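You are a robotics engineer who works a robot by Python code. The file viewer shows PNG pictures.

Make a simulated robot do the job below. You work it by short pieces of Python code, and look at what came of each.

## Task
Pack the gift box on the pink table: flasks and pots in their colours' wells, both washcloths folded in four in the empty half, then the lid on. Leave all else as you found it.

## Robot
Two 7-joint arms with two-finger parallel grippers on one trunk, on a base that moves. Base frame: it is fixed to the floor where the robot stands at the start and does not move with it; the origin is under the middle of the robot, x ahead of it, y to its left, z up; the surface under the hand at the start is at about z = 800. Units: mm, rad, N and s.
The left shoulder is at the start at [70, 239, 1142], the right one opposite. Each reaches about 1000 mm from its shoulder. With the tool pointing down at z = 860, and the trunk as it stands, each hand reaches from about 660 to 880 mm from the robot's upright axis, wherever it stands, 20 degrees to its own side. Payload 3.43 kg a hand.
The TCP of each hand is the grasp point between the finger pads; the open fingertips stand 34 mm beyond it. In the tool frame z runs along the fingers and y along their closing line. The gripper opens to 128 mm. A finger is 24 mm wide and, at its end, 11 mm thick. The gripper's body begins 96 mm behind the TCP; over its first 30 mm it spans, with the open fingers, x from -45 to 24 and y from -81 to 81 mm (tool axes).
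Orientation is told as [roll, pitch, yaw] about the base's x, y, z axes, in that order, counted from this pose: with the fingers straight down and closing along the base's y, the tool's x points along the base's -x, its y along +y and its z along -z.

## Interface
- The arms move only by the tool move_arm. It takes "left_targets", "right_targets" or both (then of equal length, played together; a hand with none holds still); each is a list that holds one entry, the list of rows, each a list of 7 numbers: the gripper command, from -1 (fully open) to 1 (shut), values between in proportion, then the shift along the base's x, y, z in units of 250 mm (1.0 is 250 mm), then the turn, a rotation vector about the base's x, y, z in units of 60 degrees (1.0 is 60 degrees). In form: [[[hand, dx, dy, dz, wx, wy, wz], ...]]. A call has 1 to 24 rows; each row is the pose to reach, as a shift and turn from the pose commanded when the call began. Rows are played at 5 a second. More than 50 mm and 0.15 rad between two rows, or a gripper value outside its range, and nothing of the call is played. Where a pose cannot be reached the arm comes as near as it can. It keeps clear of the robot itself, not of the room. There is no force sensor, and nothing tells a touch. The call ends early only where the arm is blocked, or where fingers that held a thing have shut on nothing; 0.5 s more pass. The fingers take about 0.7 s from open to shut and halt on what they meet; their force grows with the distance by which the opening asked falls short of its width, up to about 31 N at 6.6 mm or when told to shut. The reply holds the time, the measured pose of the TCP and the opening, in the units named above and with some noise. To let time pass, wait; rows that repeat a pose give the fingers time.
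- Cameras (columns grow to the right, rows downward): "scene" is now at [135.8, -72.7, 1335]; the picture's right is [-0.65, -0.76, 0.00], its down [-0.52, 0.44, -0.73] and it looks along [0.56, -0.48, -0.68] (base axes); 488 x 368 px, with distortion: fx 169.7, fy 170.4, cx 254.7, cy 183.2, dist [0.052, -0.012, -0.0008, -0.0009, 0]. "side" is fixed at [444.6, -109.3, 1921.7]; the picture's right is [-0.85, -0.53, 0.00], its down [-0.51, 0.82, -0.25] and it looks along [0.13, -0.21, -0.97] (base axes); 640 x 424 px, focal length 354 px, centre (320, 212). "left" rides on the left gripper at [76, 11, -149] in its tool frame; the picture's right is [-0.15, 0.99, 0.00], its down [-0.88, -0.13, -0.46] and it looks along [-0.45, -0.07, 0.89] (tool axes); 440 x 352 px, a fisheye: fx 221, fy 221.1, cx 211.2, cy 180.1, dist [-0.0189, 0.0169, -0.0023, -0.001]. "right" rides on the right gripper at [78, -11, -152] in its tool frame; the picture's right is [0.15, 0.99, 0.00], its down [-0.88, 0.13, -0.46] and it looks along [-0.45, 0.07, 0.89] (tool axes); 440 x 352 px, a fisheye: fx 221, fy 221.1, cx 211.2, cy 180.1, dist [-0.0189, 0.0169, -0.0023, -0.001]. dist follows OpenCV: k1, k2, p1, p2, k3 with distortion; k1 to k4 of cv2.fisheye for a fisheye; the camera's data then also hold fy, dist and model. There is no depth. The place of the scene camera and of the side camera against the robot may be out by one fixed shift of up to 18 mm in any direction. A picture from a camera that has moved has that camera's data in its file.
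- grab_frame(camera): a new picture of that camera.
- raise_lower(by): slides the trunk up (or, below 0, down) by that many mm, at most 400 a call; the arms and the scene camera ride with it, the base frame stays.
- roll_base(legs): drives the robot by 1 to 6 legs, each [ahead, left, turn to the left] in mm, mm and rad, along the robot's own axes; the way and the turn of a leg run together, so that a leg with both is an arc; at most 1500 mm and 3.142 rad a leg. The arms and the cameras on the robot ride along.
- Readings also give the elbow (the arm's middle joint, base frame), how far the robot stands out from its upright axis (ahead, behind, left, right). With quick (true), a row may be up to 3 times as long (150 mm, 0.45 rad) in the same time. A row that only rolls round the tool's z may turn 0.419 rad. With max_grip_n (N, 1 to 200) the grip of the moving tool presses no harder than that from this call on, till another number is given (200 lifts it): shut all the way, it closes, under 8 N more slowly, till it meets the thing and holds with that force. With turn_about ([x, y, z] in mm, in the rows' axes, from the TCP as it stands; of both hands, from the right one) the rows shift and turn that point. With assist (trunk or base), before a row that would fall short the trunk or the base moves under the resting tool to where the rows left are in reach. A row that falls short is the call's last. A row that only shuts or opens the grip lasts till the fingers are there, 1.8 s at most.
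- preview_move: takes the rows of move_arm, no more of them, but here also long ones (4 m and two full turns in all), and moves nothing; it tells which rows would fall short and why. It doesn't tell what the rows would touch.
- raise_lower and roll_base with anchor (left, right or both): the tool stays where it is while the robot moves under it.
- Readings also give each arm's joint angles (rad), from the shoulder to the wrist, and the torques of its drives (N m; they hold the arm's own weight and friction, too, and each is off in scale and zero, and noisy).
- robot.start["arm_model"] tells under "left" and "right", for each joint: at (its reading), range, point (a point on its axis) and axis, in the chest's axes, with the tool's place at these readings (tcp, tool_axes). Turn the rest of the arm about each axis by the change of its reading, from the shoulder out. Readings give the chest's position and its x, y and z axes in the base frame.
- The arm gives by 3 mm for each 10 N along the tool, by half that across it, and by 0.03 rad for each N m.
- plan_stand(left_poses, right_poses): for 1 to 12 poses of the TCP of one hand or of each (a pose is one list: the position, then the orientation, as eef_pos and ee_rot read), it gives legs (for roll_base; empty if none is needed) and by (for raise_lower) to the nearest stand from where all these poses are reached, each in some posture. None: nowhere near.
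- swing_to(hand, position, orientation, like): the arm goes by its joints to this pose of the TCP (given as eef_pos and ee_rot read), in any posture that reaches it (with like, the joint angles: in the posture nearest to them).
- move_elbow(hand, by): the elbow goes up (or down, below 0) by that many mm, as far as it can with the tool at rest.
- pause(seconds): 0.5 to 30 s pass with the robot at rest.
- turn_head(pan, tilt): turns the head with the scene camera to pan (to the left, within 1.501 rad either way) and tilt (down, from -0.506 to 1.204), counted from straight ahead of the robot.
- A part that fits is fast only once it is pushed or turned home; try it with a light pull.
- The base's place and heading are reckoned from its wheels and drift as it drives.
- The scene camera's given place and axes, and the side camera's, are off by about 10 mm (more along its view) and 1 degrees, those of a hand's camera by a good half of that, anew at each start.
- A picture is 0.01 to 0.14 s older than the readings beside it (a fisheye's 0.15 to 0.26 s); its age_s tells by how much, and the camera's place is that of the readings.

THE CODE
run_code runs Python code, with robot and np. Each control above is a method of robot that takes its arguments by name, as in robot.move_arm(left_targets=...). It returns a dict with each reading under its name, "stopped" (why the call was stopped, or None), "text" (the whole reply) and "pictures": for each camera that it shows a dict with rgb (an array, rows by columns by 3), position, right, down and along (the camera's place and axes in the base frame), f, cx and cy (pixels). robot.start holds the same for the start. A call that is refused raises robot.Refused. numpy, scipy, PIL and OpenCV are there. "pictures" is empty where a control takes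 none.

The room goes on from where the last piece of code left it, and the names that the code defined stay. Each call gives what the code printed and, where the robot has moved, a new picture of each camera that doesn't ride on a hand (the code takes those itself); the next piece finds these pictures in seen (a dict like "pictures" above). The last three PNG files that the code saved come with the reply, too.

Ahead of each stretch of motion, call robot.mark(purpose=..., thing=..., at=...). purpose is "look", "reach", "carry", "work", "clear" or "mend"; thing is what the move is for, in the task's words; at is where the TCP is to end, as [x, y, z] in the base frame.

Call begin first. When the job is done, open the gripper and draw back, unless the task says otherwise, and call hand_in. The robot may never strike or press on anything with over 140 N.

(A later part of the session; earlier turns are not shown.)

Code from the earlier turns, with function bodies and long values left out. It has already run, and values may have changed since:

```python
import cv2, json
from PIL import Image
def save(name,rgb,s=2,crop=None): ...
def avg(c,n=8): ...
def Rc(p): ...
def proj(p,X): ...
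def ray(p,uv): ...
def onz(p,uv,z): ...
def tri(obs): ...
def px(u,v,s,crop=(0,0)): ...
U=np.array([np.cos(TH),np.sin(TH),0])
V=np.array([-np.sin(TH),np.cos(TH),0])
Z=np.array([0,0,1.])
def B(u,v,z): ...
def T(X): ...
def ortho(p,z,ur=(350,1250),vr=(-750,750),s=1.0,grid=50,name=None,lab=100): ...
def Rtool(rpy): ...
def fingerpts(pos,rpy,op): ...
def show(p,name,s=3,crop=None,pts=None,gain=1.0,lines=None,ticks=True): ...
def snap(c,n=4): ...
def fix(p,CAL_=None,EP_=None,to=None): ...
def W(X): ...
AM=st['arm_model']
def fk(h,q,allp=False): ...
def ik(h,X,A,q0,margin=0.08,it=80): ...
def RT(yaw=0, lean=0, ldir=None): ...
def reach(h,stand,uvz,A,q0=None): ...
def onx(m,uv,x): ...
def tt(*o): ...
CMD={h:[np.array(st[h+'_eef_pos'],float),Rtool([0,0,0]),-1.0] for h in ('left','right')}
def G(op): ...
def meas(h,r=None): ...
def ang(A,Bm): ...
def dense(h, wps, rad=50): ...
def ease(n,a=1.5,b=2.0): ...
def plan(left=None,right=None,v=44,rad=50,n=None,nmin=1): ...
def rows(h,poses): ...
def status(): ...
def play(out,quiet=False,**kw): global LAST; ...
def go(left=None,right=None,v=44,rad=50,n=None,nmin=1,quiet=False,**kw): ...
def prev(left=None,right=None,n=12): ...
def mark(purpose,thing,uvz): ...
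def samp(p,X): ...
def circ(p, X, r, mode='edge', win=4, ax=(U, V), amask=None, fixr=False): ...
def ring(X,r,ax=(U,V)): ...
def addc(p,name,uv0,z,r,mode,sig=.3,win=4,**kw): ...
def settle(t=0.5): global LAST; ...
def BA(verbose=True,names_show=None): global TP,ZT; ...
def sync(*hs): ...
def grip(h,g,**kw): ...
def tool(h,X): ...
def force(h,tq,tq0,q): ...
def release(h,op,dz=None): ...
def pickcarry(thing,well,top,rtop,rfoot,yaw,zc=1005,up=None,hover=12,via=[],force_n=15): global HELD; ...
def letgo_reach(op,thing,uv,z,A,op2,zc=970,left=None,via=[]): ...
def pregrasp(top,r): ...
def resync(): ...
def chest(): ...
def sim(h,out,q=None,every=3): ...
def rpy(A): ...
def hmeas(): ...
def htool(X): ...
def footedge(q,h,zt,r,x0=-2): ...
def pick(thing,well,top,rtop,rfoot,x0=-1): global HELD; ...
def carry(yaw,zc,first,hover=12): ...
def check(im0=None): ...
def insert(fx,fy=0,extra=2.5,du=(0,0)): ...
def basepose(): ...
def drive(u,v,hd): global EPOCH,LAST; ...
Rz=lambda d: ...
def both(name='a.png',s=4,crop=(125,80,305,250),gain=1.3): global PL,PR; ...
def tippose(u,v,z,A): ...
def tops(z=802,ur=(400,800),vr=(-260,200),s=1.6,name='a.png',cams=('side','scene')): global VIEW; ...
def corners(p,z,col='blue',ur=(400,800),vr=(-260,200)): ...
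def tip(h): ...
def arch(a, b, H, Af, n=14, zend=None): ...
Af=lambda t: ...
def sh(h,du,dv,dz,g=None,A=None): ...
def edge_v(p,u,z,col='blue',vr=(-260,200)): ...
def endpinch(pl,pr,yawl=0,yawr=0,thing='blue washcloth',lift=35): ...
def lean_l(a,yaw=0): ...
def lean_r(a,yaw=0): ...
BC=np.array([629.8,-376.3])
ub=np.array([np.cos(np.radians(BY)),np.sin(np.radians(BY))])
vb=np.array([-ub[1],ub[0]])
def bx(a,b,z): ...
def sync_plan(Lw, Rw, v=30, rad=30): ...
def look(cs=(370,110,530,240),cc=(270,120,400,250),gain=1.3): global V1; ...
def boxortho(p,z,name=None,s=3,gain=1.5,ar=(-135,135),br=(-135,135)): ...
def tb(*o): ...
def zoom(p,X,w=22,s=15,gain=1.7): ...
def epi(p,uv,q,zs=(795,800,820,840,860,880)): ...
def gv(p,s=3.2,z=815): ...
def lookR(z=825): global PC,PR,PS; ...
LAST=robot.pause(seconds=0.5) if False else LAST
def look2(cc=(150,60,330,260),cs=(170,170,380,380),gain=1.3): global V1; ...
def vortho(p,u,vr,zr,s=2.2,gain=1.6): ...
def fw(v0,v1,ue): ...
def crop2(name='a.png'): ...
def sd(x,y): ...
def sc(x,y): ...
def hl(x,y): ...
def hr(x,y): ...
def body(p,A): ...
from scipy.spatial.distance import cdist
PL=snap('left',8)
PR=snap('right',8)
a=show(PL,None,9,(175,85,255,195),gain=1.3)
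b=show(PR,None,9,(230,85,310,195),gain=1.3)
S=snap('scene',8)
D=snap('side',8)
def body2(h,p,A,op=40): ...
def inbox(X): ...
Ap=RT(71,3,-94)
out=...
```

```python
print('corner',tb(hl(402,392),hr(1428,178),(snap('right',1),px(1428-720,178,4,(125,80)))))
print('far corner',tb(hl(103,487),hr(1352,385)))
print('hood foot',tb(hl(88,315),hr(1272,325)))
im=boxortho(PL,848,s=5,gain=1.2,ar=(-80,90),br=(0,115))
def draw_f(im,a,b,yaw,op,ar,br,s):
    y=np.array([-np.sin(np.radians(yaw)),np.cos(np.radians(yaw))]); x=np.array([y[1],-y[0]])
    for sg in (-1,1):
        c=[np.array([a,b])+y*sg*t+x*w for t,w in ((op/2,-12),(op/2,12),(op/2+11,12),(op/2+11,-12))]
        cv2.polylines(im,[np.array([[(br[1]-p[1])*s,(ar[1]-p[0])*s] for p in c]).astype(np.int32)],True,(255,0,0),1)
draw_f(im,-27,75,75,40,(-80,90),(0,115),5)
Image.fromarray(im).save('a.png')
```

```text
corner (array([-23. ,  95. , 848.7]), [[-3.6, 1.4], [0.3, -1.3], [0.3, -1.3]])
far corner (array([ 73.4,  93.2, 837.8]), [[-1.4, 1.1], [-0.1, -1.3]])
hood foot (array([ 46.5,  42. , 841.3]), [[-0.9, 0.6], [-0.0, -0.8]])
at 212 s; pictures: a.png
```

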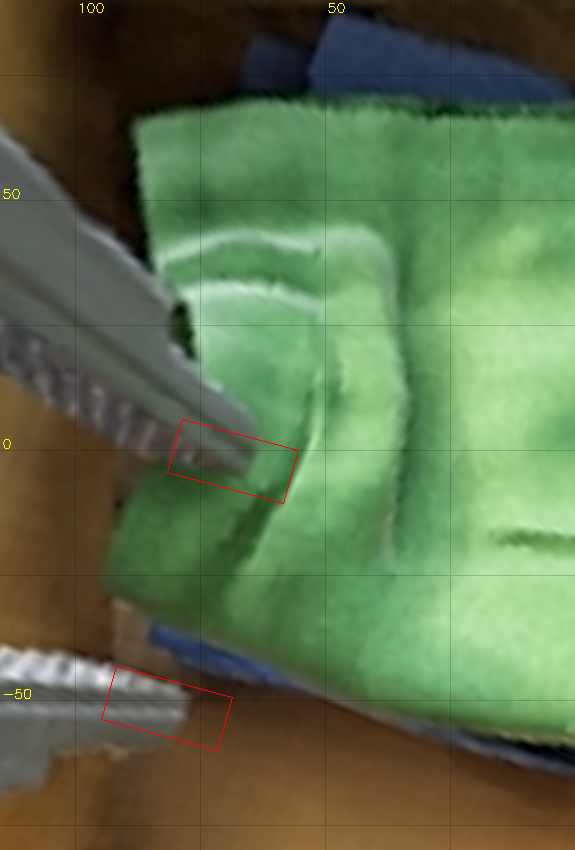

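```python
def R_(a,b,z,g,A=Ap): w=tippose(*bx(a,b,z),A); return (B(*w[0]),A,g)
out={'left':[R_(-33,76,860,G(40)),R_(-36,77,846,G(40)),R_(-36,77,839,G(40)),R_(-36,77,839,G(40)),R_(-37,77,839,1.0),R_(-38,77,839,1.0),R_(-38,77,839,1.0),R_(-43,78,842,1.0),R_(-49,79,843,1.0),R_(-52,80,843,1.0)]}
mark('mend','green washcloth',T(out['left'][-1][0]))
play(out); print(tip('left'))
VIEW={c:snap(c,3) for c in ('side','scene')}
both('b.png'); crop2()
```

```text
left uvz [ 583.2 -291.2  876.8] err [-0.1  0.1 -0.2] rot err 0.002 open 0.0 q [1.382, -0.115, -1.801, 1.41, -1.728, 1.281, -0.323] tq [27.44, -4.35, 10.32, 1.2, 0.28, -0.11, -0.18]
right uvz [ 633.3 -463.5  968.1] err [-0.7  0.2 -0.4] rot err 0.004 open 7.4 q [1.229, 1.1, -1.339, 1.789, 1.628, -1.33, 0.693] tq [17.59, 5.39, 11.06, 2.68, 0.24, 0.0, 0.02]
clock 215.1 chest [5.4, -124.3, 1283.5] stopped None
[ 583.1 -293.1  842.8]
at 215 s; pictures: scene, side, b.png, a.png
```

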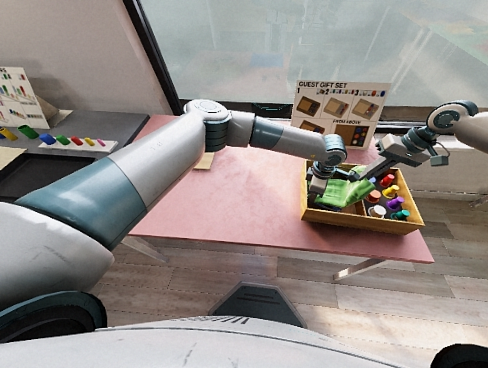

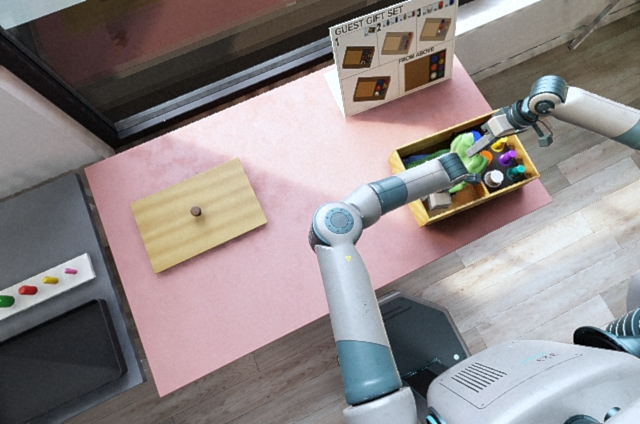

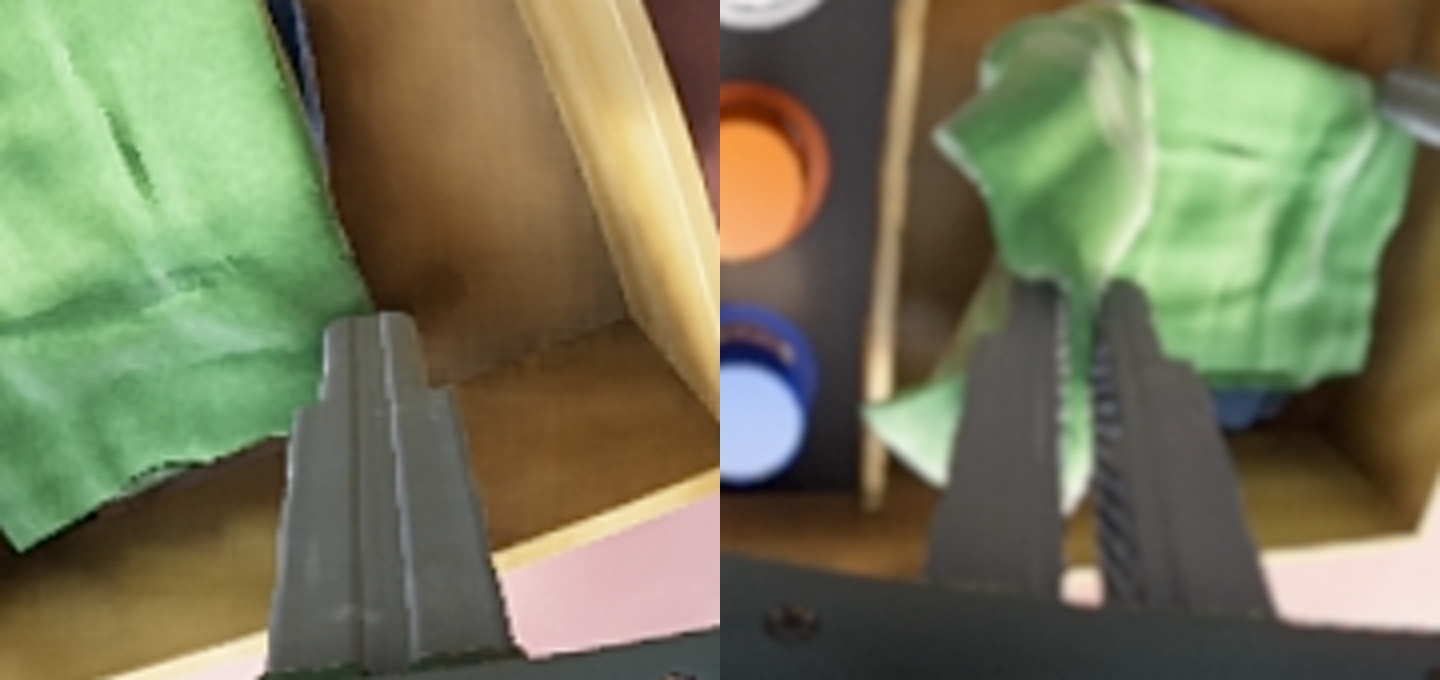

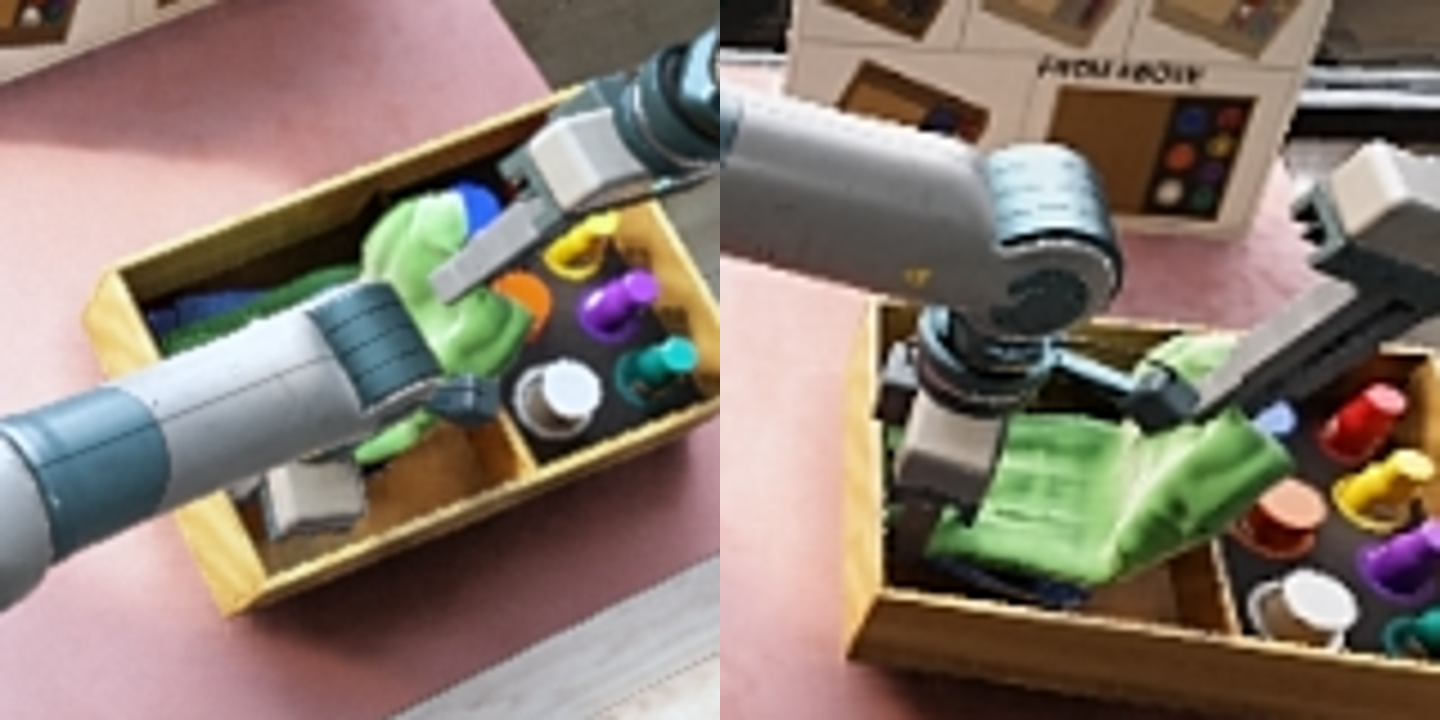

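```python
for h in ('left','right'): print(h,np.round(AM[h]['range'],2).tolist())
Ak=RT(0,0)
outL=plan(left=[tippose(*bx(-50,80,930),RT(71,6,-94)),tippose(640,-150,975,RT(55,3,-94))+(G(20),),tippose(850,335,945,RT(3,0))+(G(60),),tippose(865,368,885,Ak)+(G(60),)],v=46,rad=45)
print(len(outL['left'])); qk=sim('left',outL,every=4)
Image.fromarray(np.hstack([boxortho(PL,836,s=2.6,gain=1.3),boxortho(PR,836,s=2.6,gain=1.3)])).save('a.png')
```

```text
left [[-1.15, 2.97], [-0.4, 2.57], [-2.57, 2.57], [0.03, 2.51], [-2.86, 2.86], [-2.01, 2.01], [-3.0, 3.0]]
right [[-1.15, 2.97], [-0.4, 2.57], [-2.57, 2.57], [0.03, 2.51], [-2.86, 2.86], [-2.01, 2.01], [-3.0, 3.0]]
20
0 [ 583.6 -291.   891.9] [1.4, -0.11, -1.78, 1.41, -1.71, 1.29, -0.33] 0.2 0.0 elbow [ 554.3   51.4 1204.3]
4 [ 626.6 -183.2  997.7] [1.56, 0.15, -1.69, 1.62, -1.58, 1.39, -0.62] 0.0 0.0 elbow [ 570.   162.8 1274. ]
8 [ 696.4  -18.6 1000.9] [1.57, 0.45, -1.7, 1.62, -1.55, 1.41, -1.24] 0.0 0.0 elbow [ 543.8  288.1 1280.4]
12 [767.9 146.  990.7] [1.56, 0.64, -1.71, 1.39, -1.54, 1.42, -1.96] 0.0 0.0 elbow [ 508.7  360.5 1274.8]
16 [839.3 310.4 978.8] [1.52, 0.64, -1.69, 0.87, -1.5, 1.43, -2.8] 0.1 0.0 elbow [ 508.1  360.7 1260.9]
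17 [854.7 345.3 956.3] [1.45, 0.6, -1.6, 0.7, -1.57, 1.42, -2.98] 4.4 0.01 elbow [ 513.5  347.8 1238.4]
18 [862.6 362.7 928.6] [1.42, 0.62, -1.63, 0.72, -1.57, 1.35, -2.98] 15.5 0.05 elbow [ 508.3  354.4 1227.8]
19 [865. 368. 919.] [1.41, 0.62, -1.64, 0.72, -1.57, 1.33, -2.98] 19.1 0.07 elbow [ 506.8  355.8 1224.2]
at 215 s; pictures: a.png
```

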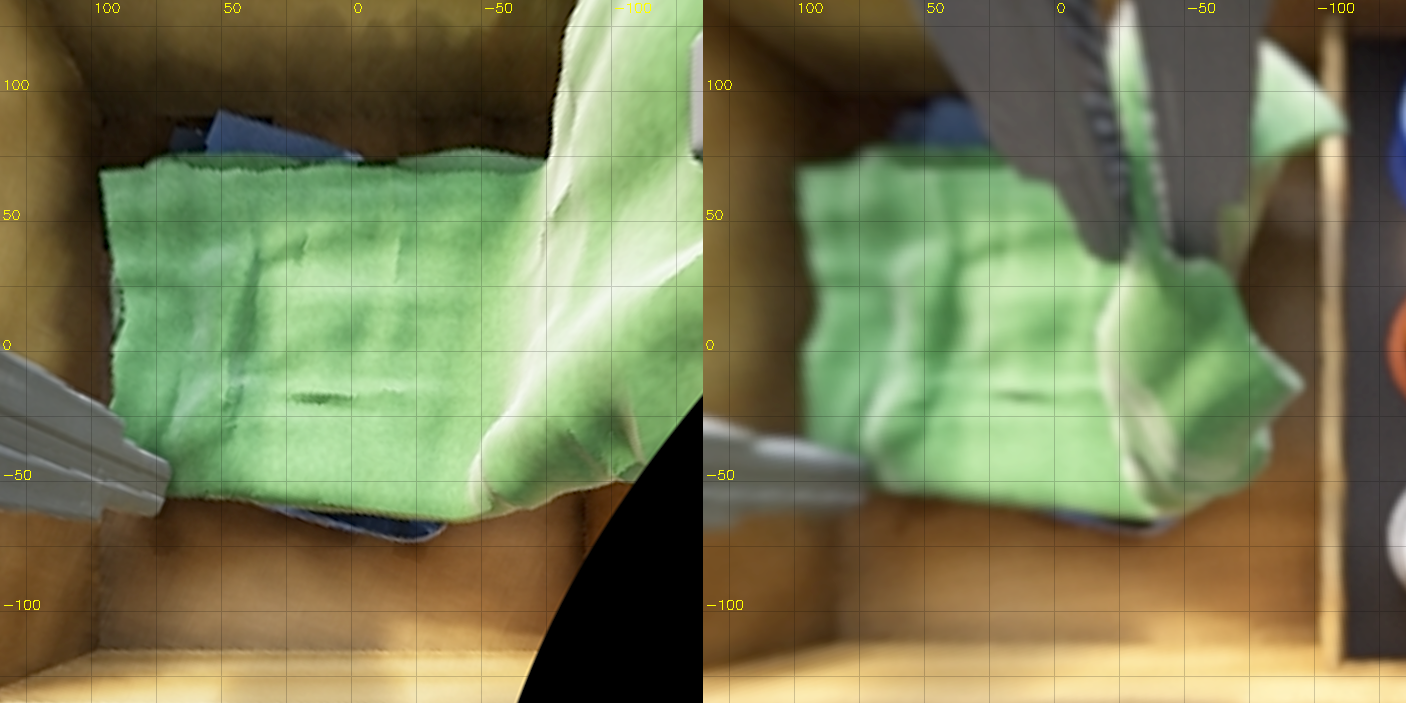

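```python
Ak=RT(90,0)
outL=plan(left=[tippose(*bx(-50,80,935),RT(71,6,-94)),tippose(640,-150,975,RT(75,3,-94))+(G(20),),tippose(850,335,945,RT(89,0))+(G(60),),tippose(865,368,885,Ak)+(G(60),)],v=46,rad=45)
print(len(outL['left'])); qk=sim('left',outL,every=6)
qk=sim('left',{'left':[(B(865,368,z),Ak,0) for z in (890,849)]},qk,1)
Rw=[tippose(*bx(9,-32,931),lean_r(4,-4)),tippose(*bx(8,14,901),lean_r(-10,-4)),tippose(*bx(8,42,870),lean_r(-19,-4)),tippose(*bx(8,51,852),lean_r(-22,-4))]
outR=plan(right=Rw,v=27,rad=25); print(len(outR['right'])); sim('right',outR,every=3)
n=len(outL['left']); k0=5
out={'left':outL['left'],'right':[tuple(CMD['right'])]*k0+outR['right']}
m=max(len(out['left']),len(out['right']))
for h in out: out[h]=out[h]+[out[h][-1]]*(m-len(out[h]))
for l,r in zip(out['left'],out['right']):
    Br=body2('right',*r[:2],8); q=inbox(Br); mm=q[:,2]<900
    print(round(cdist(body2('left',*l[:2],10),Br).min()), None if not mm.any() else round(q[mm,1].max()),end=' | ')
```

```text
20
0 [ 583.6 -291.   892. ] [1.4, -0.11, -1.78, 1.41, -1.71, 1.29, -0.33] 0.2 0.0 elbow [ 554.3   51.3 1204.4]
6 [ 659.8 -102.9 1006.1] [1.57, 0.31, -1.69, 1.66, -1.57, 1.41, -0.44] 0.0 0.0 elbow [ 561.   229.2 1280.8]
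12 [767.5 145.  990.8] [1.56, 0.64, -1.71, 1.4, -1.54, 1.41, -0.9] 0.0 0.0 elbow [ 508.1  361.6 1274.5]
18 [862.6 362.7 928.7] [1.42, 0.47, -1.67, 0.35, -1.46, 1.39, -1.68] 0.1 0.0 elbow [ 535.7  296.5 1221.9]
19 [865. 368. 919.] [1.4, 0.39, -1.66, 0.17, -1.45, 1.39, -1.78] 1.5 0.0 elbow [ 544.9  266.4 1211.8]
0 [865. 368. 890.] [1.36, 0.42, -1.67, 0.23, -1.44, 1.34, -1.75] 5.6 0.01 elbow [ 539.1  275.5 1197.6]
1 [865. 368. 849.] [1.32, 0.47, -1.74, 0.35, -1.37, 1.25, -1.68] 16.9 0.01 elbow [ 527.3  296.3 1181.2]
11
0 [ 634.3 -458.   968.1] [1.24, 1.08, -1.35, 1.78, 1.61, -1.35, 0.72] 0.1 0.0 elbow [ 347.4 -706.3 1214.5]
3 [ 636.7 -406.8  961.3] [1.3, 0.92, -1.43, 1.86, 1.42, -1.5, 0.98] 0.0 0.0 elbow [ 405.1 -665.2 1211.8]
6 [ 639.2 -357.6  933.3] [1.32, 0.71, -1.54, 1.83, 1.29, -1.65, 1.17] 0.0 0.0 elbow [ 463.  -602.2 1198.6]
9 [ 641.8 -316.3  888.8] [1.29, 0.52, -1.64, 1.71, 1.19, -1.76, 1.28] 0.0 0.0 elbow [ 502.7 -529.8 1173.9]
10 [ 642.  -313.2  883.5] [1.29, 0.5, -1.65, 1.7, 1.18, -1.76, 1.29] 0.1 0.0 elbow [ 504.9 -523.6 1170.9]
65 None | 65 None | 84 None | 115 None | 152 None | 183 None | 199 None | 212 None | 226 None | 241 None | 259 None | 279 28 | 295 44 | 304 64 | 326 92 | 364 96 | 409 96 | 447 96 | 466 96 | 472 96 |
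at 215 s; pictures: none, as the robot has not moved
```

```python
u0,v0,h0=basepose(); print(u0,v0,h0)
for hd in (-18,-22,-26,-30):
    q=np.array([1.4,0.7,-1.7,0.9,-1.5,1.4,-1.8]); s=[]
    for uvz,yaw in (((865,368,849),90),((860,360,985),90),((750,-40,985),88),((624.7,-452.4,985),86.5),((624.7,-452.4,920),86.5)):
        q,e,er=reach('left',(u0,v0,hd,1283),uvz,RT(yaw,0),q); s.append((np.round(q,2).tolist(),round(e,1)))
    print(hd,*s,sep='\n   ')
print({k:LAST[k] for k in LAST if 'stand' in k or 'out' in k})
print(LAST['text'][-900:])
```

```text
63.23366246878706 -101.16399522944667 -0.8023689995354146
-18
   ([1.26, 0.97, -1.66, 0.72, -1.42, 1.21, -1.53], np.float64(0.0))
   ([1.52, 1.1, -1.68, 0.97, -1.5, 1.43, -1.39], np.float64(0.0))
   ([1.54, 0.75, -1.7, 1.65, -1.6, 1.43, -0.39], np.float64(0.2))
   ([1.51, -0.18, -1.66, 0.99, -1.58, 1.47, -0.15], np.float64(0.1))
   ([1.42, -0.19, -1.71, 0.93, -1.63, 1.4, -0.18], np.float64(0.1))
-22
   ([1.24, 1.09, -1.67, 0.8, -1.4, 1.18, -1.5], np.float64(0.1))
   ([1.51, 1.22, -1.68, 1.04, -1.51, 1.42, -1.37], np.float64(0.0))
   ([1.54, 0.86, -1.69, 1.71, -1.61, 1.43, -0.36], np.float64(0.2))
   ([1.51, -0.07, -1.66, 1.09, -1.59, 1.47, -0.08], np.float64(0.1))
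   ([1.42, -0.09, -1.7, 1.04, -1.64, 1.4, -0.11], np.float64(0.1))
-26
   ([1.22, 1.2, -1.69, 0.86, -1.37, 1.15, -1.49], np.float64(0.0))
   ([1.51, 1.33, -1.68, 1.09, -1.51, 1.42, -1.37], np.float64(0.0))
   ([1.53, 0.96, -1.69, 1.77, -1.62, 1.43, -0.34], np.float64(0.2))
   ([1.51, 0.04, -1.65, 1.19, -1.6, 1.47, -0.02], np.float64(0.0))
   ([1.42, 0.02, -1.69, 1.14, -1.65, 1.4, -0.04], np.float64(0.1))
-30
   ([1.2, 1.31, -1.72, 0.91, -1.32, 1.11, -1.49], np.float64(0.0))
   ([1.5, 1.44, -1.67, 1.12, -1.51, 1.41, -1.37], np.float64(0.0))
   ([1.52, 1.07, -1.67, 1.82, -1.63, 1.44, -0.32], np.float64(0.2))
   ([1.5, 0.14, -1.64, 1.28, -1.61, 1.48, 0.04], np.float64(0.0))
   ([1.42, 0.12, -1.68, 1.23, -1.67, 1.4, 0.02], np.float64(0.1))
{"left joints allow a turn about the tool's z of": [2.618, -3.665], 'stands out': [620.0, 300.0, 300.0, 690.0]}
clock: 215.1
left_eef_pos: [338.3, -557.2, 876.8]
left_ee_rot: [-0.014, 0.052, 0.675]
left_opening: 0.0
left_joint angles: [1.382, -0.115, -1.801, 1.41, -1.728, 1.281, -0.323]
left_joint torques: [27.44, -4.35, 10.32, 1.2, 0.28, -0.11, -0.18]
left_elbow: [494.0, -250.0, 1198.0]
right_eef_pos: [288.9, -729.7, 968.1]
right_ee_rot: [0.3, -0.002, -0.63]
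right_opening: 7.4
right_joint angles: [1.229, 1.1, -1.339, 1.789, 1.628, -1.33, 0.693]
right_joint torques: [17.59, 5.39, 11.06, 2.68, 0.24, 0.0, 0.02]
right_elbow: [-93.0, -781.0, 1216.0]
left joints allow a turn about the tool's z of: [2.618, -3.665]
trunk travel left (down, up): [-764.0, 176.0]
robot x, y, heading: [-0.4, -119.3, -0.576]
stands out: [620.0, 300.0, 300.0, 690.0]
chest position: [5.4, -124.3, 1283.5]
chest axes: [[0.8372, -0.5469, -0.0041], [0.5469, 0.8372, 0.0023], [0.0022, -0.0042, 1.0]]
head pan, tilt: [0.101, 0.949]
at 215 s; pictures: none, as the robot has not moved
```

```python
outL=plan(left=[tippose(*bx(-50,80,935),RT(71,6,-94)),tippose(640,-150,970,RT(75,3,-94))+(G(20),),tippose(835,335,925,Ak)+(G(60),)],v=46,rad=45)
k0=4
out={'left':outL['left'],'right':[tuple(CMD['right'])]*k0+outR['right']}
m=max(len(out['left']),len(out['right'])); print(m)
for h in out: out[h]=out[h]+[out[h][-1]]*(m-len(out[h]))
print(min(round(cdist(body2('left',*l[:2],10),body2('right',*r[:2],8)).min()) for l,r in zip(out['left'],out['right'])))
sim('left',outL,every=50)
mark('work','green washcloth',T(out['right'][-1][0]))
play(out); print(tip('left'),tip('right'))
VIEW={c:snap(c,3) for c in ('side','scene')}
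both('b.png'); crop2()
```

```text
19
65
0 [ 583.6 -291.   891.5] [1.4, -0.11, -1.79, 1.41, -1.71, 1.29, -0.33] 0.2 0.0 elbow [ 554.2   51.2 1204.1]
18 [835. 335. 959.] [1.49, 0.65, -1.7, 0.84, -1.5, 1.4, -1.38] 0.0 0.0 elbow [ 503.1  367.5 1251. ]
left uvz [835.4 335.8 959.3] err [0.4 0.8 0.3] rot err 0.005 open 60.1 q [1.494, 0.668, -1.686, 0.871, -1.517, 1.403, -1.351] tq [30.58, -1.98, 8.73, -1.08, 0.34, -0.26, -0.17]
right uvz [ 641.9 -312.8  883.2] err [-0.1  0.5 -0.3] rot err 0.005 open 7.0 q [1.286, 0.51, -1.649, 1.721, 1.182, -1.761, 1.302] tq [23.99, 1.12, 10.05, 3.4, -0.03, -0.75, -0.05]
clock 220.3 chest [8.3, -121.4, 1283.7] stopped None
[835.4 336.  925.3] [ 641.1 -325.3  851.6]
at 220 s; pictures: scene, side, b.png, a.png
```

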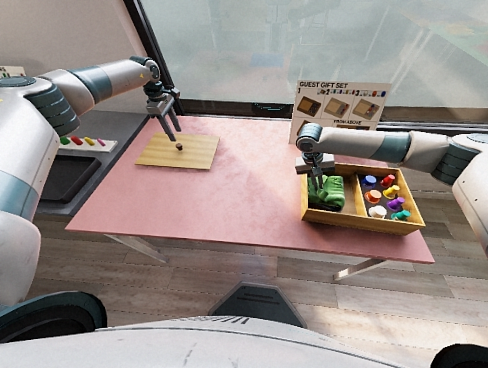

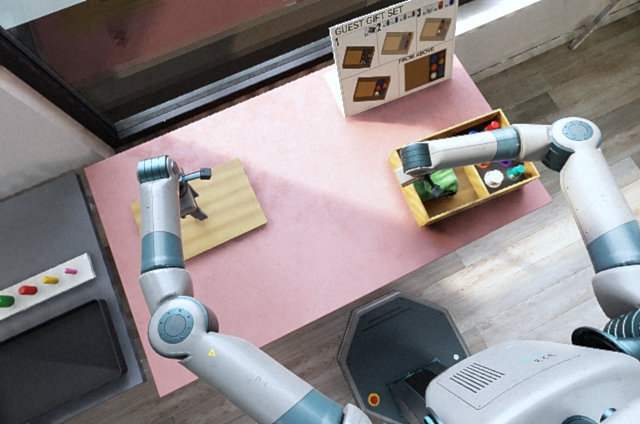

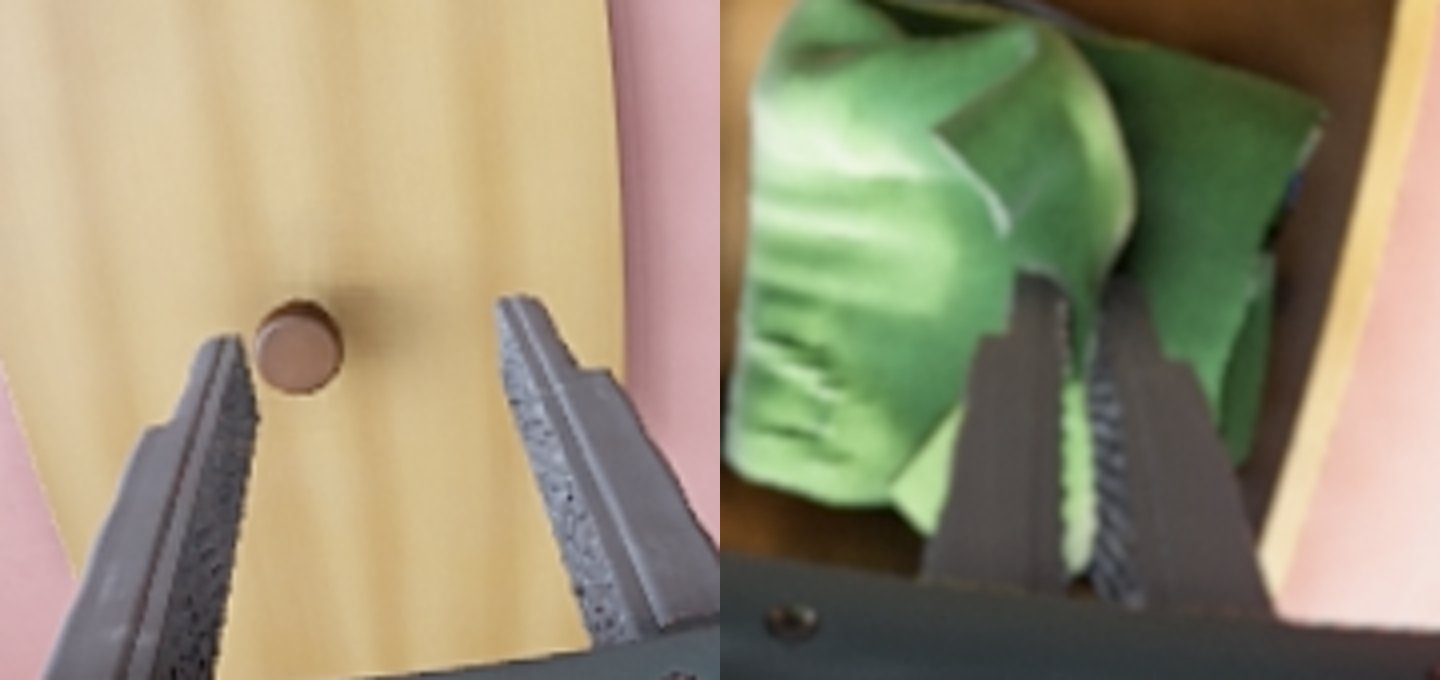

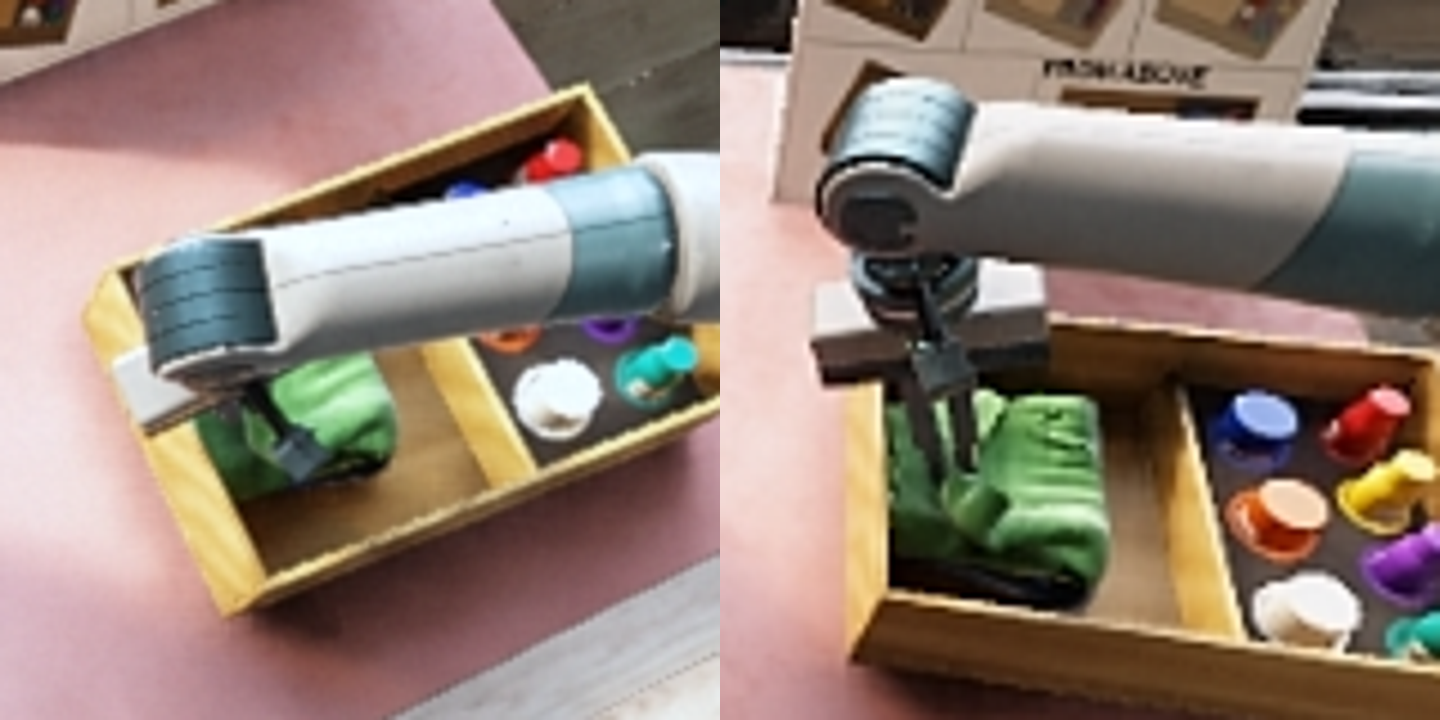

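```python
Image.fromarray(np.hstack([boxortho(PR,845,s=2.6,gain=1.3),boxortho(VIEW['scene'],845,s=2.6,gain=1.3)])).save('a.png')
print('near corner',tb(hr(935,133),sc(1008,497)))
print('fold far',tb(hr(728,460),sc(1097,400)))
def RR(a,b,z,l,op): A=lean_r(l,-4); w=tippose(*bx(a,b,z),A); return (B(*w[0]),A,G(op))
rel=[RR(8,55,852,-15,16),RR(8,60,852,-8,30),RR(8,64,853,-3,40),RR(8,64,864,-3,40),RR(8,64,885,-2,40),RR(8,62,915,0,40)]
for r,op in zip(rel,(16,30,40,40,40,40)):
    q=inbox(body2('right',*r[:2],op)); mm=q[:,2]<900; print(None if not mm.any() else round(q[mm,1].max()),end=' ')
```

```text
near corner (array([-34.3,  28.1, 883. ]), [[0.8, -0.1], [0.2, -0.1]])
fold far (array([ 81.2, -53.1, 854.3]), [[0.2, -0.3], [0.0, -0.1]])
98 103 108 97 95 None
at 220 s; pictures: a.png
```

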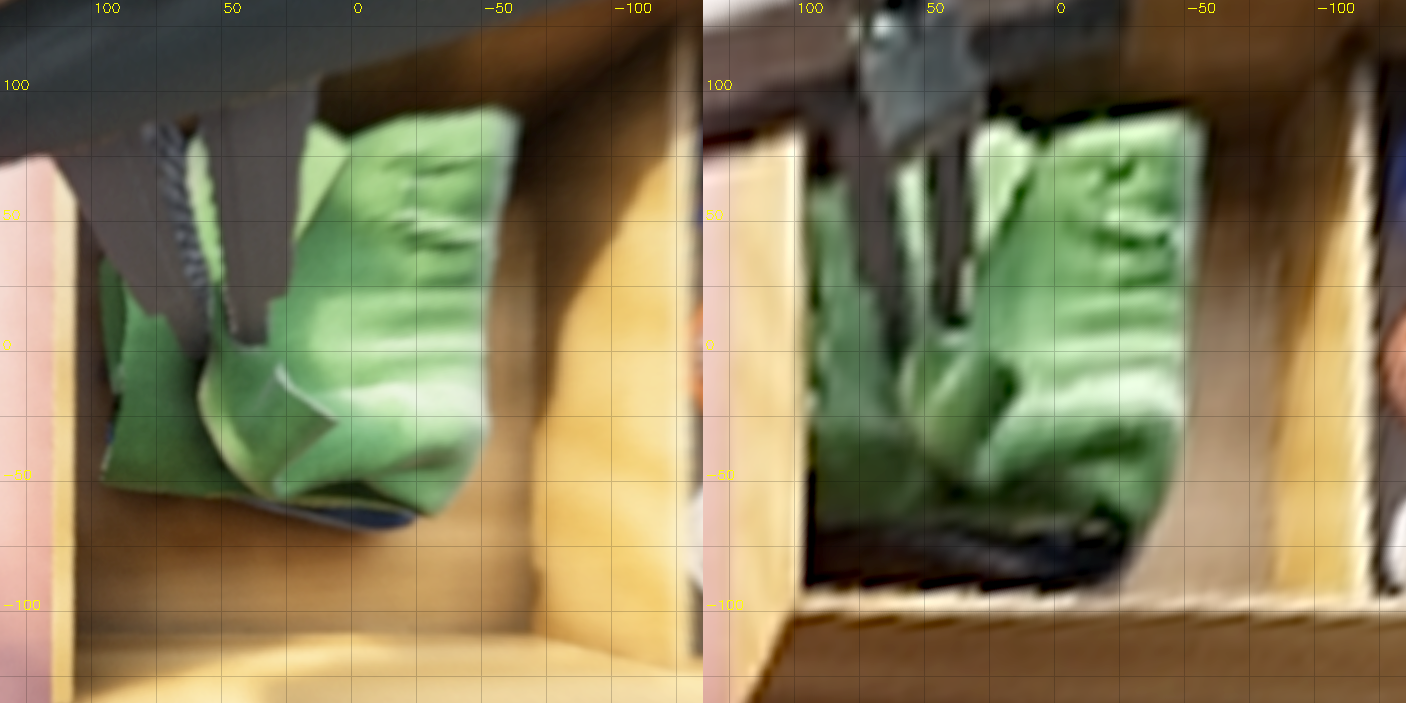

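```python
rel=[RR(8,55,852,-15,16),RR(8,59,852,-8,29),RR(8,61,853,-2,39),RR(8,62,858,-2,39),RR(8,66,872,-2,39),RR(8,69,892,0,39),RR(8,66,918,2,39),RR(8,58,935,4,39)]
for r,op in zip(rel,(16,29,39,39,39,39,39,39)):
    q=inbox(body2('right',*r[:2],op)); mm=q[:,2]<900; print(None if not mm.any() else round(q[mm,1].max()),end=' ')
mark('clear','green washcloth',T(rel[-1][0]))
play({'right':rel}); print(tip('right'))
VIEW={c:snap(c,3) for c in ('side','scene')}
both('b.png'); crop2()
```

```text
98 101 104 94 97 100 None None left uvz [835.4 334.8 959.5] err [ 0.4 -0.2  0.5] rot err 0.005 open 60.1 q [1.492, 0.667, -1.686, 0.867, -1.517, 1.403, -1.353] tq [30.66, -0.73, 8.54, -1.29, 0.27, -0.06, -0.41]
right uvz [ 640.7 -321.5  968.8] err [-0.7 -0.2 -0.1] rot err 0.005 open 39.4 q [1.309, 0.77, -1.417, 1.887, 1.403, -1.532, 1.155] tq [22.14, 2.33, 11.06, 2.75, 0.1, -0.22, -0.07]
clock 222.4 chest [7.4, -122.0, 1283.5] stopped None
[ 641.  -319.2  934.9]
at 222 s; pictures: scene, side, b.png, a.png
```

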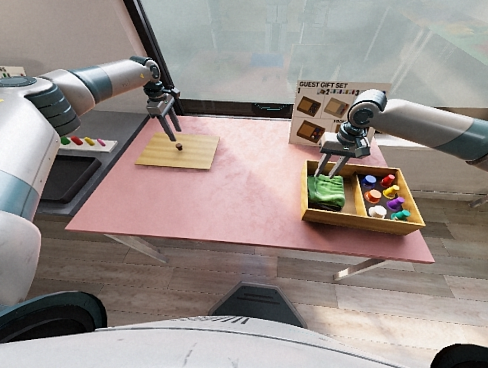

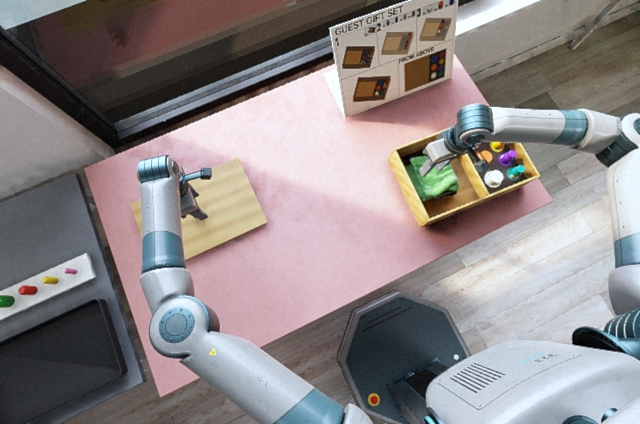

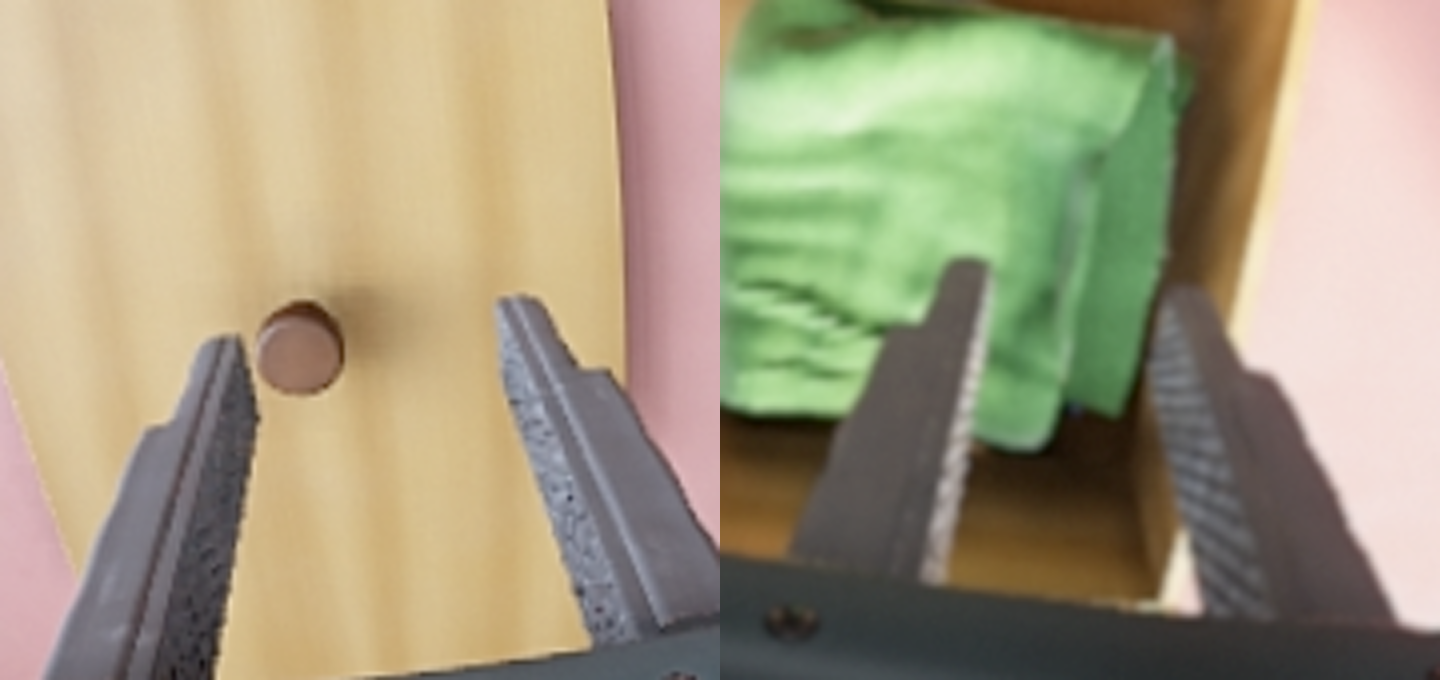

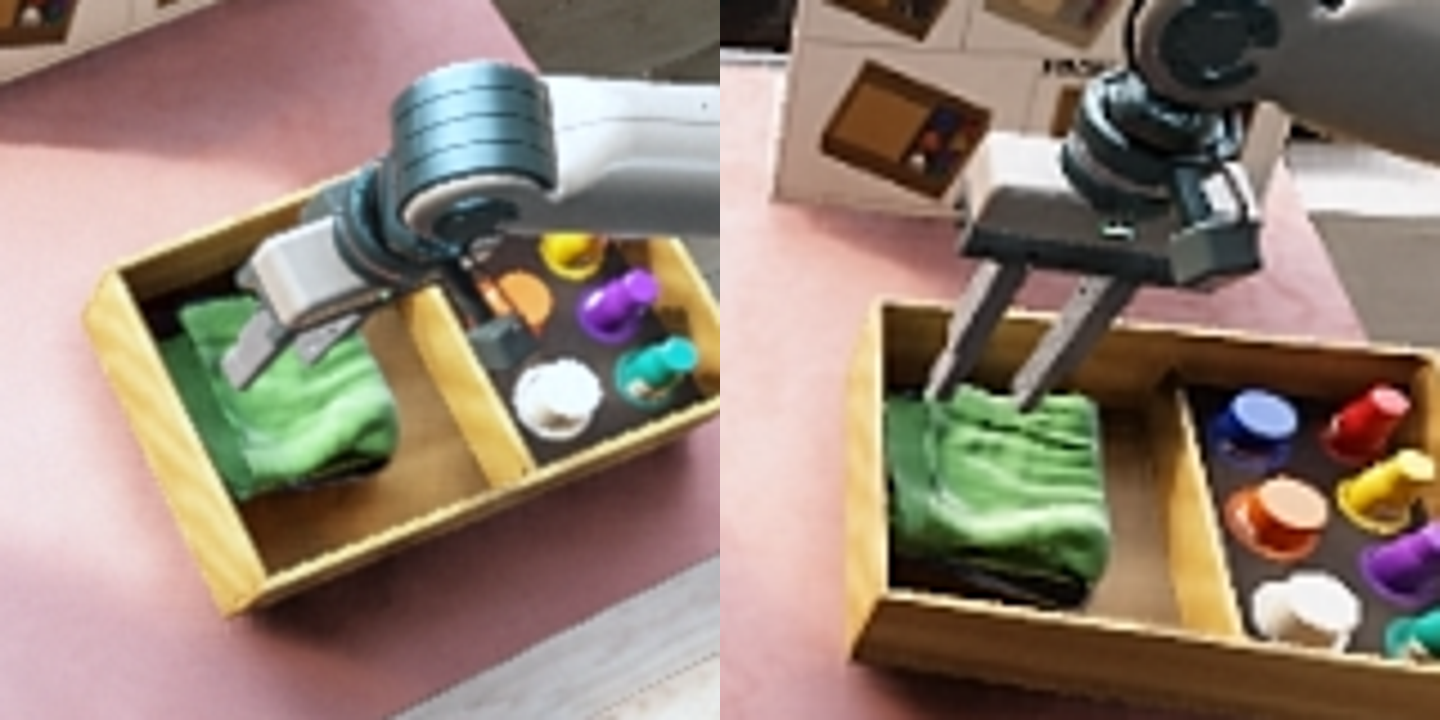

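```python
PR=snap('right',10); S=snap('scene',10); D=snap('side',10)
Image.fromarray(np.hstack([show(PR,None,8,(170,80,260,200),gain=1.2),np.array(Image.fromarray(boxortho(PR,850,s=4,gain=1.2,ar=(-110,130),br=(-70,115))))[:960]])).save('a.png')
Image.fromarray(np.hstack([show(S,None,14,(300,165,350,215),gain=1.3),show(D,None,14,(400,145,450,195),gain=1.3)])).save('b.png')
```

```text
at 222 s; pictures: a.png, b.png
```

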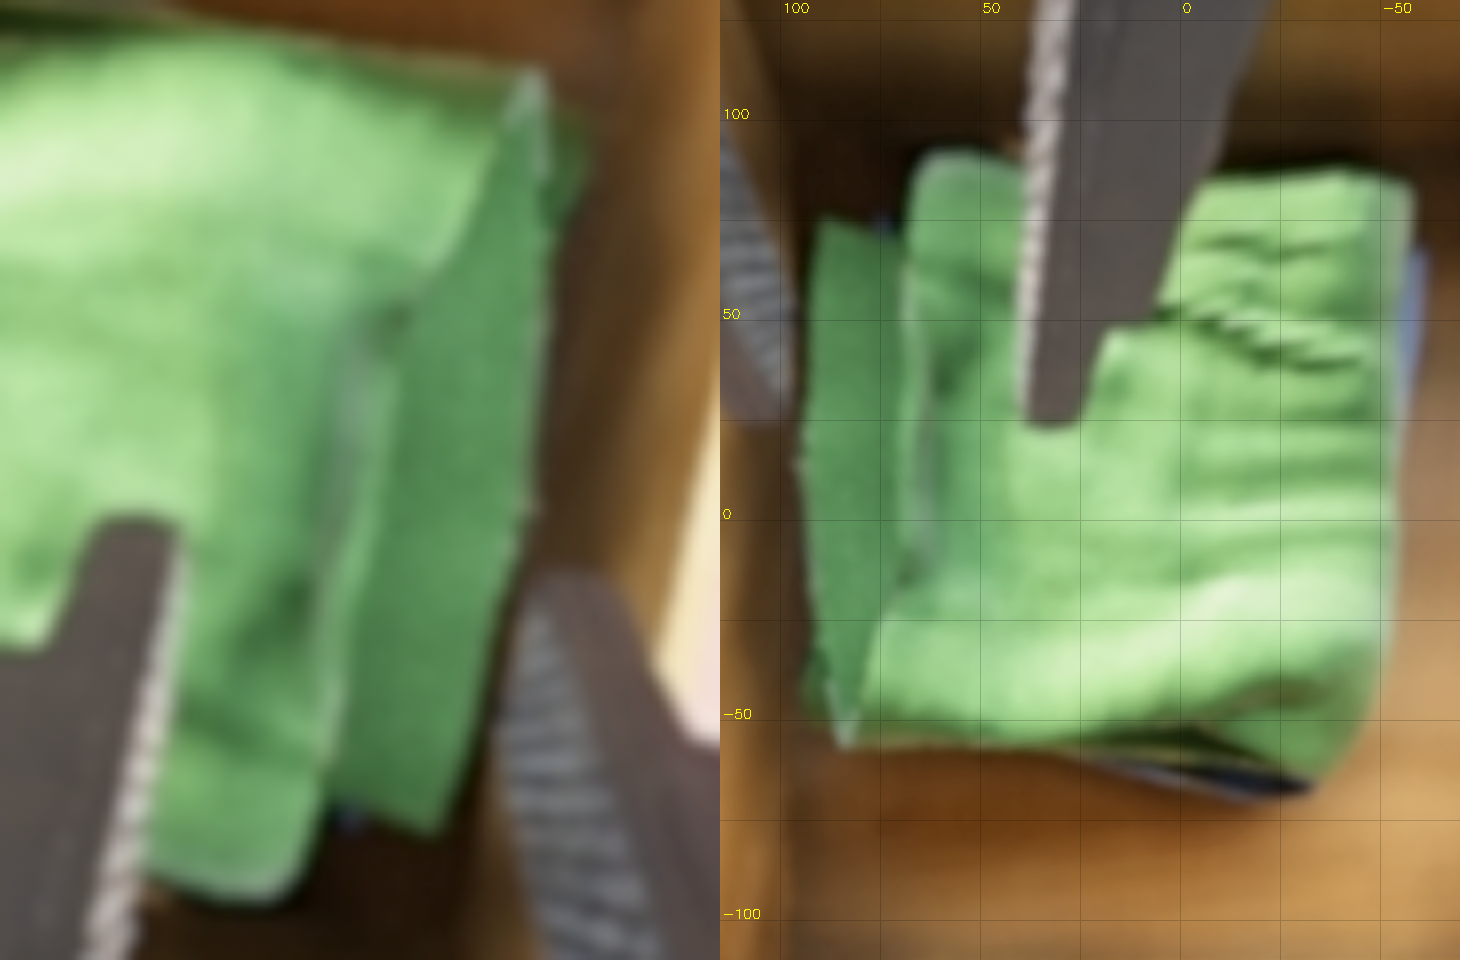

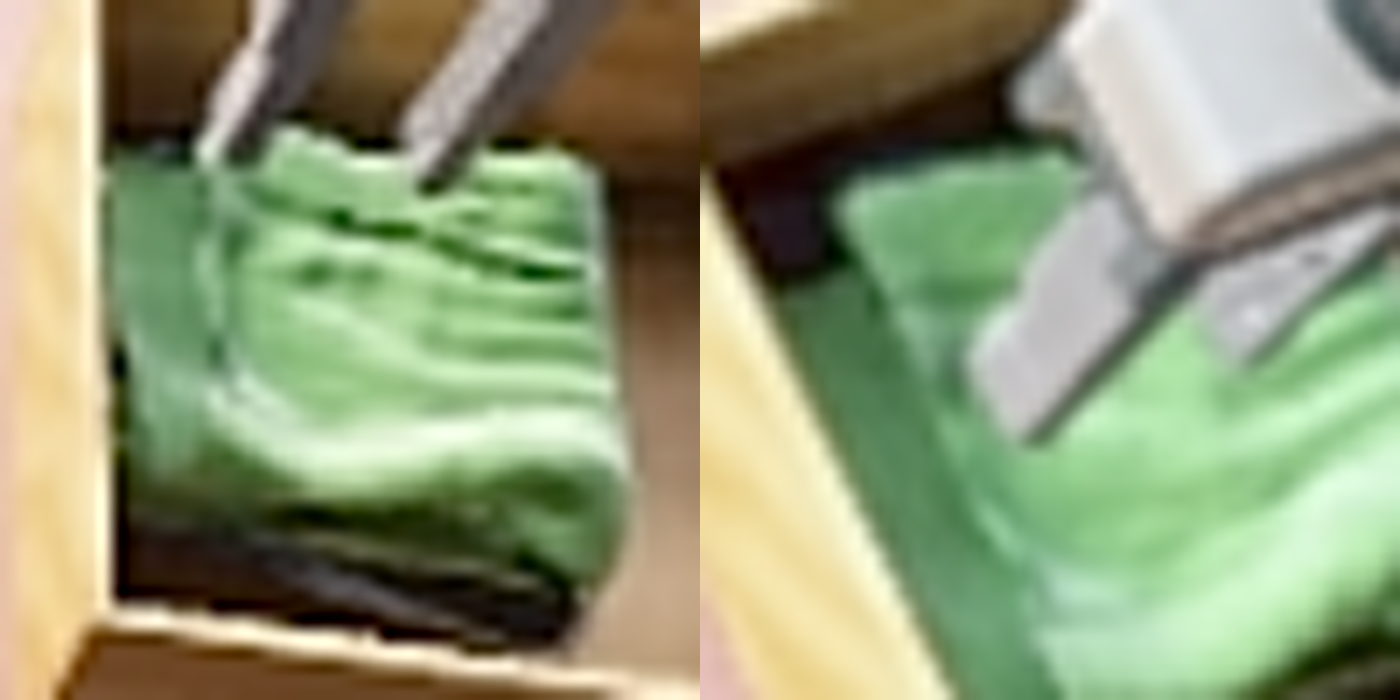

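```python
def r8(x,y): return (PR,px(x,y,8,(170,80)))
def s14(x,y): return (S,px(x,y,14,(300,165)))
def d14(x,y): return (D,px(x-700,y,14,(400,145)))
print('top far corner',tb(r8(295,890),d14(835,205)))
print('third far corner',tb(r8(440,835),s14(105,160)))
print('near corner',tb(r8(532,70),s14(160,480)))
print('hem knee',tb(r8(410,310),s14(215,395),d14(1020,560)))
import scipy.ndimage as ndi
# coarse plane sweep between the right hand camera, scene and side
zs=np.arange(820,895,3.); cost=[]
def g_(p,z):
    aa=np.arange(110,-90,-2.); bb=np.arange(105,-75,-2.); BB,AA=np.meshgrid(bb,aa)
    uv=BC+AA[...,None]*ub+BB[...,None]*vb; X=uv[...,:1]*U+uv[...,1:]*V+z*Z; q=proj(fix(p),X).astype(np.float32)
    im=cv2.remap(np.ascontiguousarray(p['rgb']),q[...,0],q[...,1],cv2.INTER_LINEAR).astype(float)[...,1]
    return ndi.gaussian_filter(im,1.2)
def ncc(a,b,s=5):
    f=lambda x:ndi.gaussian_filter(x,s); ma,mb=f(a),f(b); return (f(a*b)-ma*mb)/np.sqrt((f(a*a)-ma*ma+4)*(f(b*b)-mb*mb+4))
C=np.array([ncc(g_(PR,z),g_(S,z)) for z in zs]); H=zs[C.argmax(0)]
print(H[15:90:8,8:82:8].astype(int)); print(np.round(C.max(0)[15:90:8,8:82:8],1))
```

```text
top far corner (array([ 84.4,  66.1, 856.2]), [[0.5, -0.8], [0.0, -0.4]])
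third far corner (array([ 82. ,  92.6, 831.5]), [[-0.9, -1.9], [-0.3, -0.6]])
near corner (array([-56.2,  83.6, 853.2]), [[0.5, 0.6], [0.2, 0.2]])
hem knee (array([-14.8,  66.5, 849.2]), [[-3.4, 0.4], [-0.2, -1.3], [-0.3, 2.1]])
[[871 847 841 856 859 856 892 853 850 847]
 [865 850 847 874 871 829 832 859 853 844]
 [874 859 847 853 841 838 841 844 850 847]
 [892 892 847 841 838 841 841 844 847 841]
 [892 892 850 847 844 844 844 844 844 841]
 [883 856 853 850 847 844 844 844 844 841]
 [892 856 859 856 850 847 850 850 850 847]
 [868 865 862 856 853 856 859 859 853 850]
 [871 865 859 856 856 859 859 856 856 850]
 [868 862 856 856 856 859 850 844 844 820]]
[[0.6 0.8 0.5 0.2 0.2 0.1 0.2 0.7 0.9 0.9]
 [0.5 0.8 0.5 0.2 0.1 0.4 0.2 0.6 0.9 0.9]
 [0.5 0.6 0.5 0.2 0.3 0.7 0.8 0.9 0.9 0.9]
 [0.5 0.5 0.8 0.5 0.7 0.7 0.9 0.9 0.9 0.9]
 [0.1 0.4 0.9 0.9 0.8 0.8 0.9 1.  1.  0.9]
 [0.2 0.5 0.9 0.9 0.9 0.9 0.9 0.9 0.9 1. ]
 [0.6 0.8 0.9 0.8 0.9 0.9 0.8 0.9 0.9 0.9]
 [0.7 0.8 0.9 0.9 0.9 0.9 0.9 1.  0.9 0.9]
 [0.7 0.9 1.  1.  1.  1.  0.9 0.9 0.8 0.5]
 [0.6 0.8 0.9 1.  1.  0.9 0.6 0.8 0.9 0.7]]
at 222 s; pictures: none, as the robot has not moved
```

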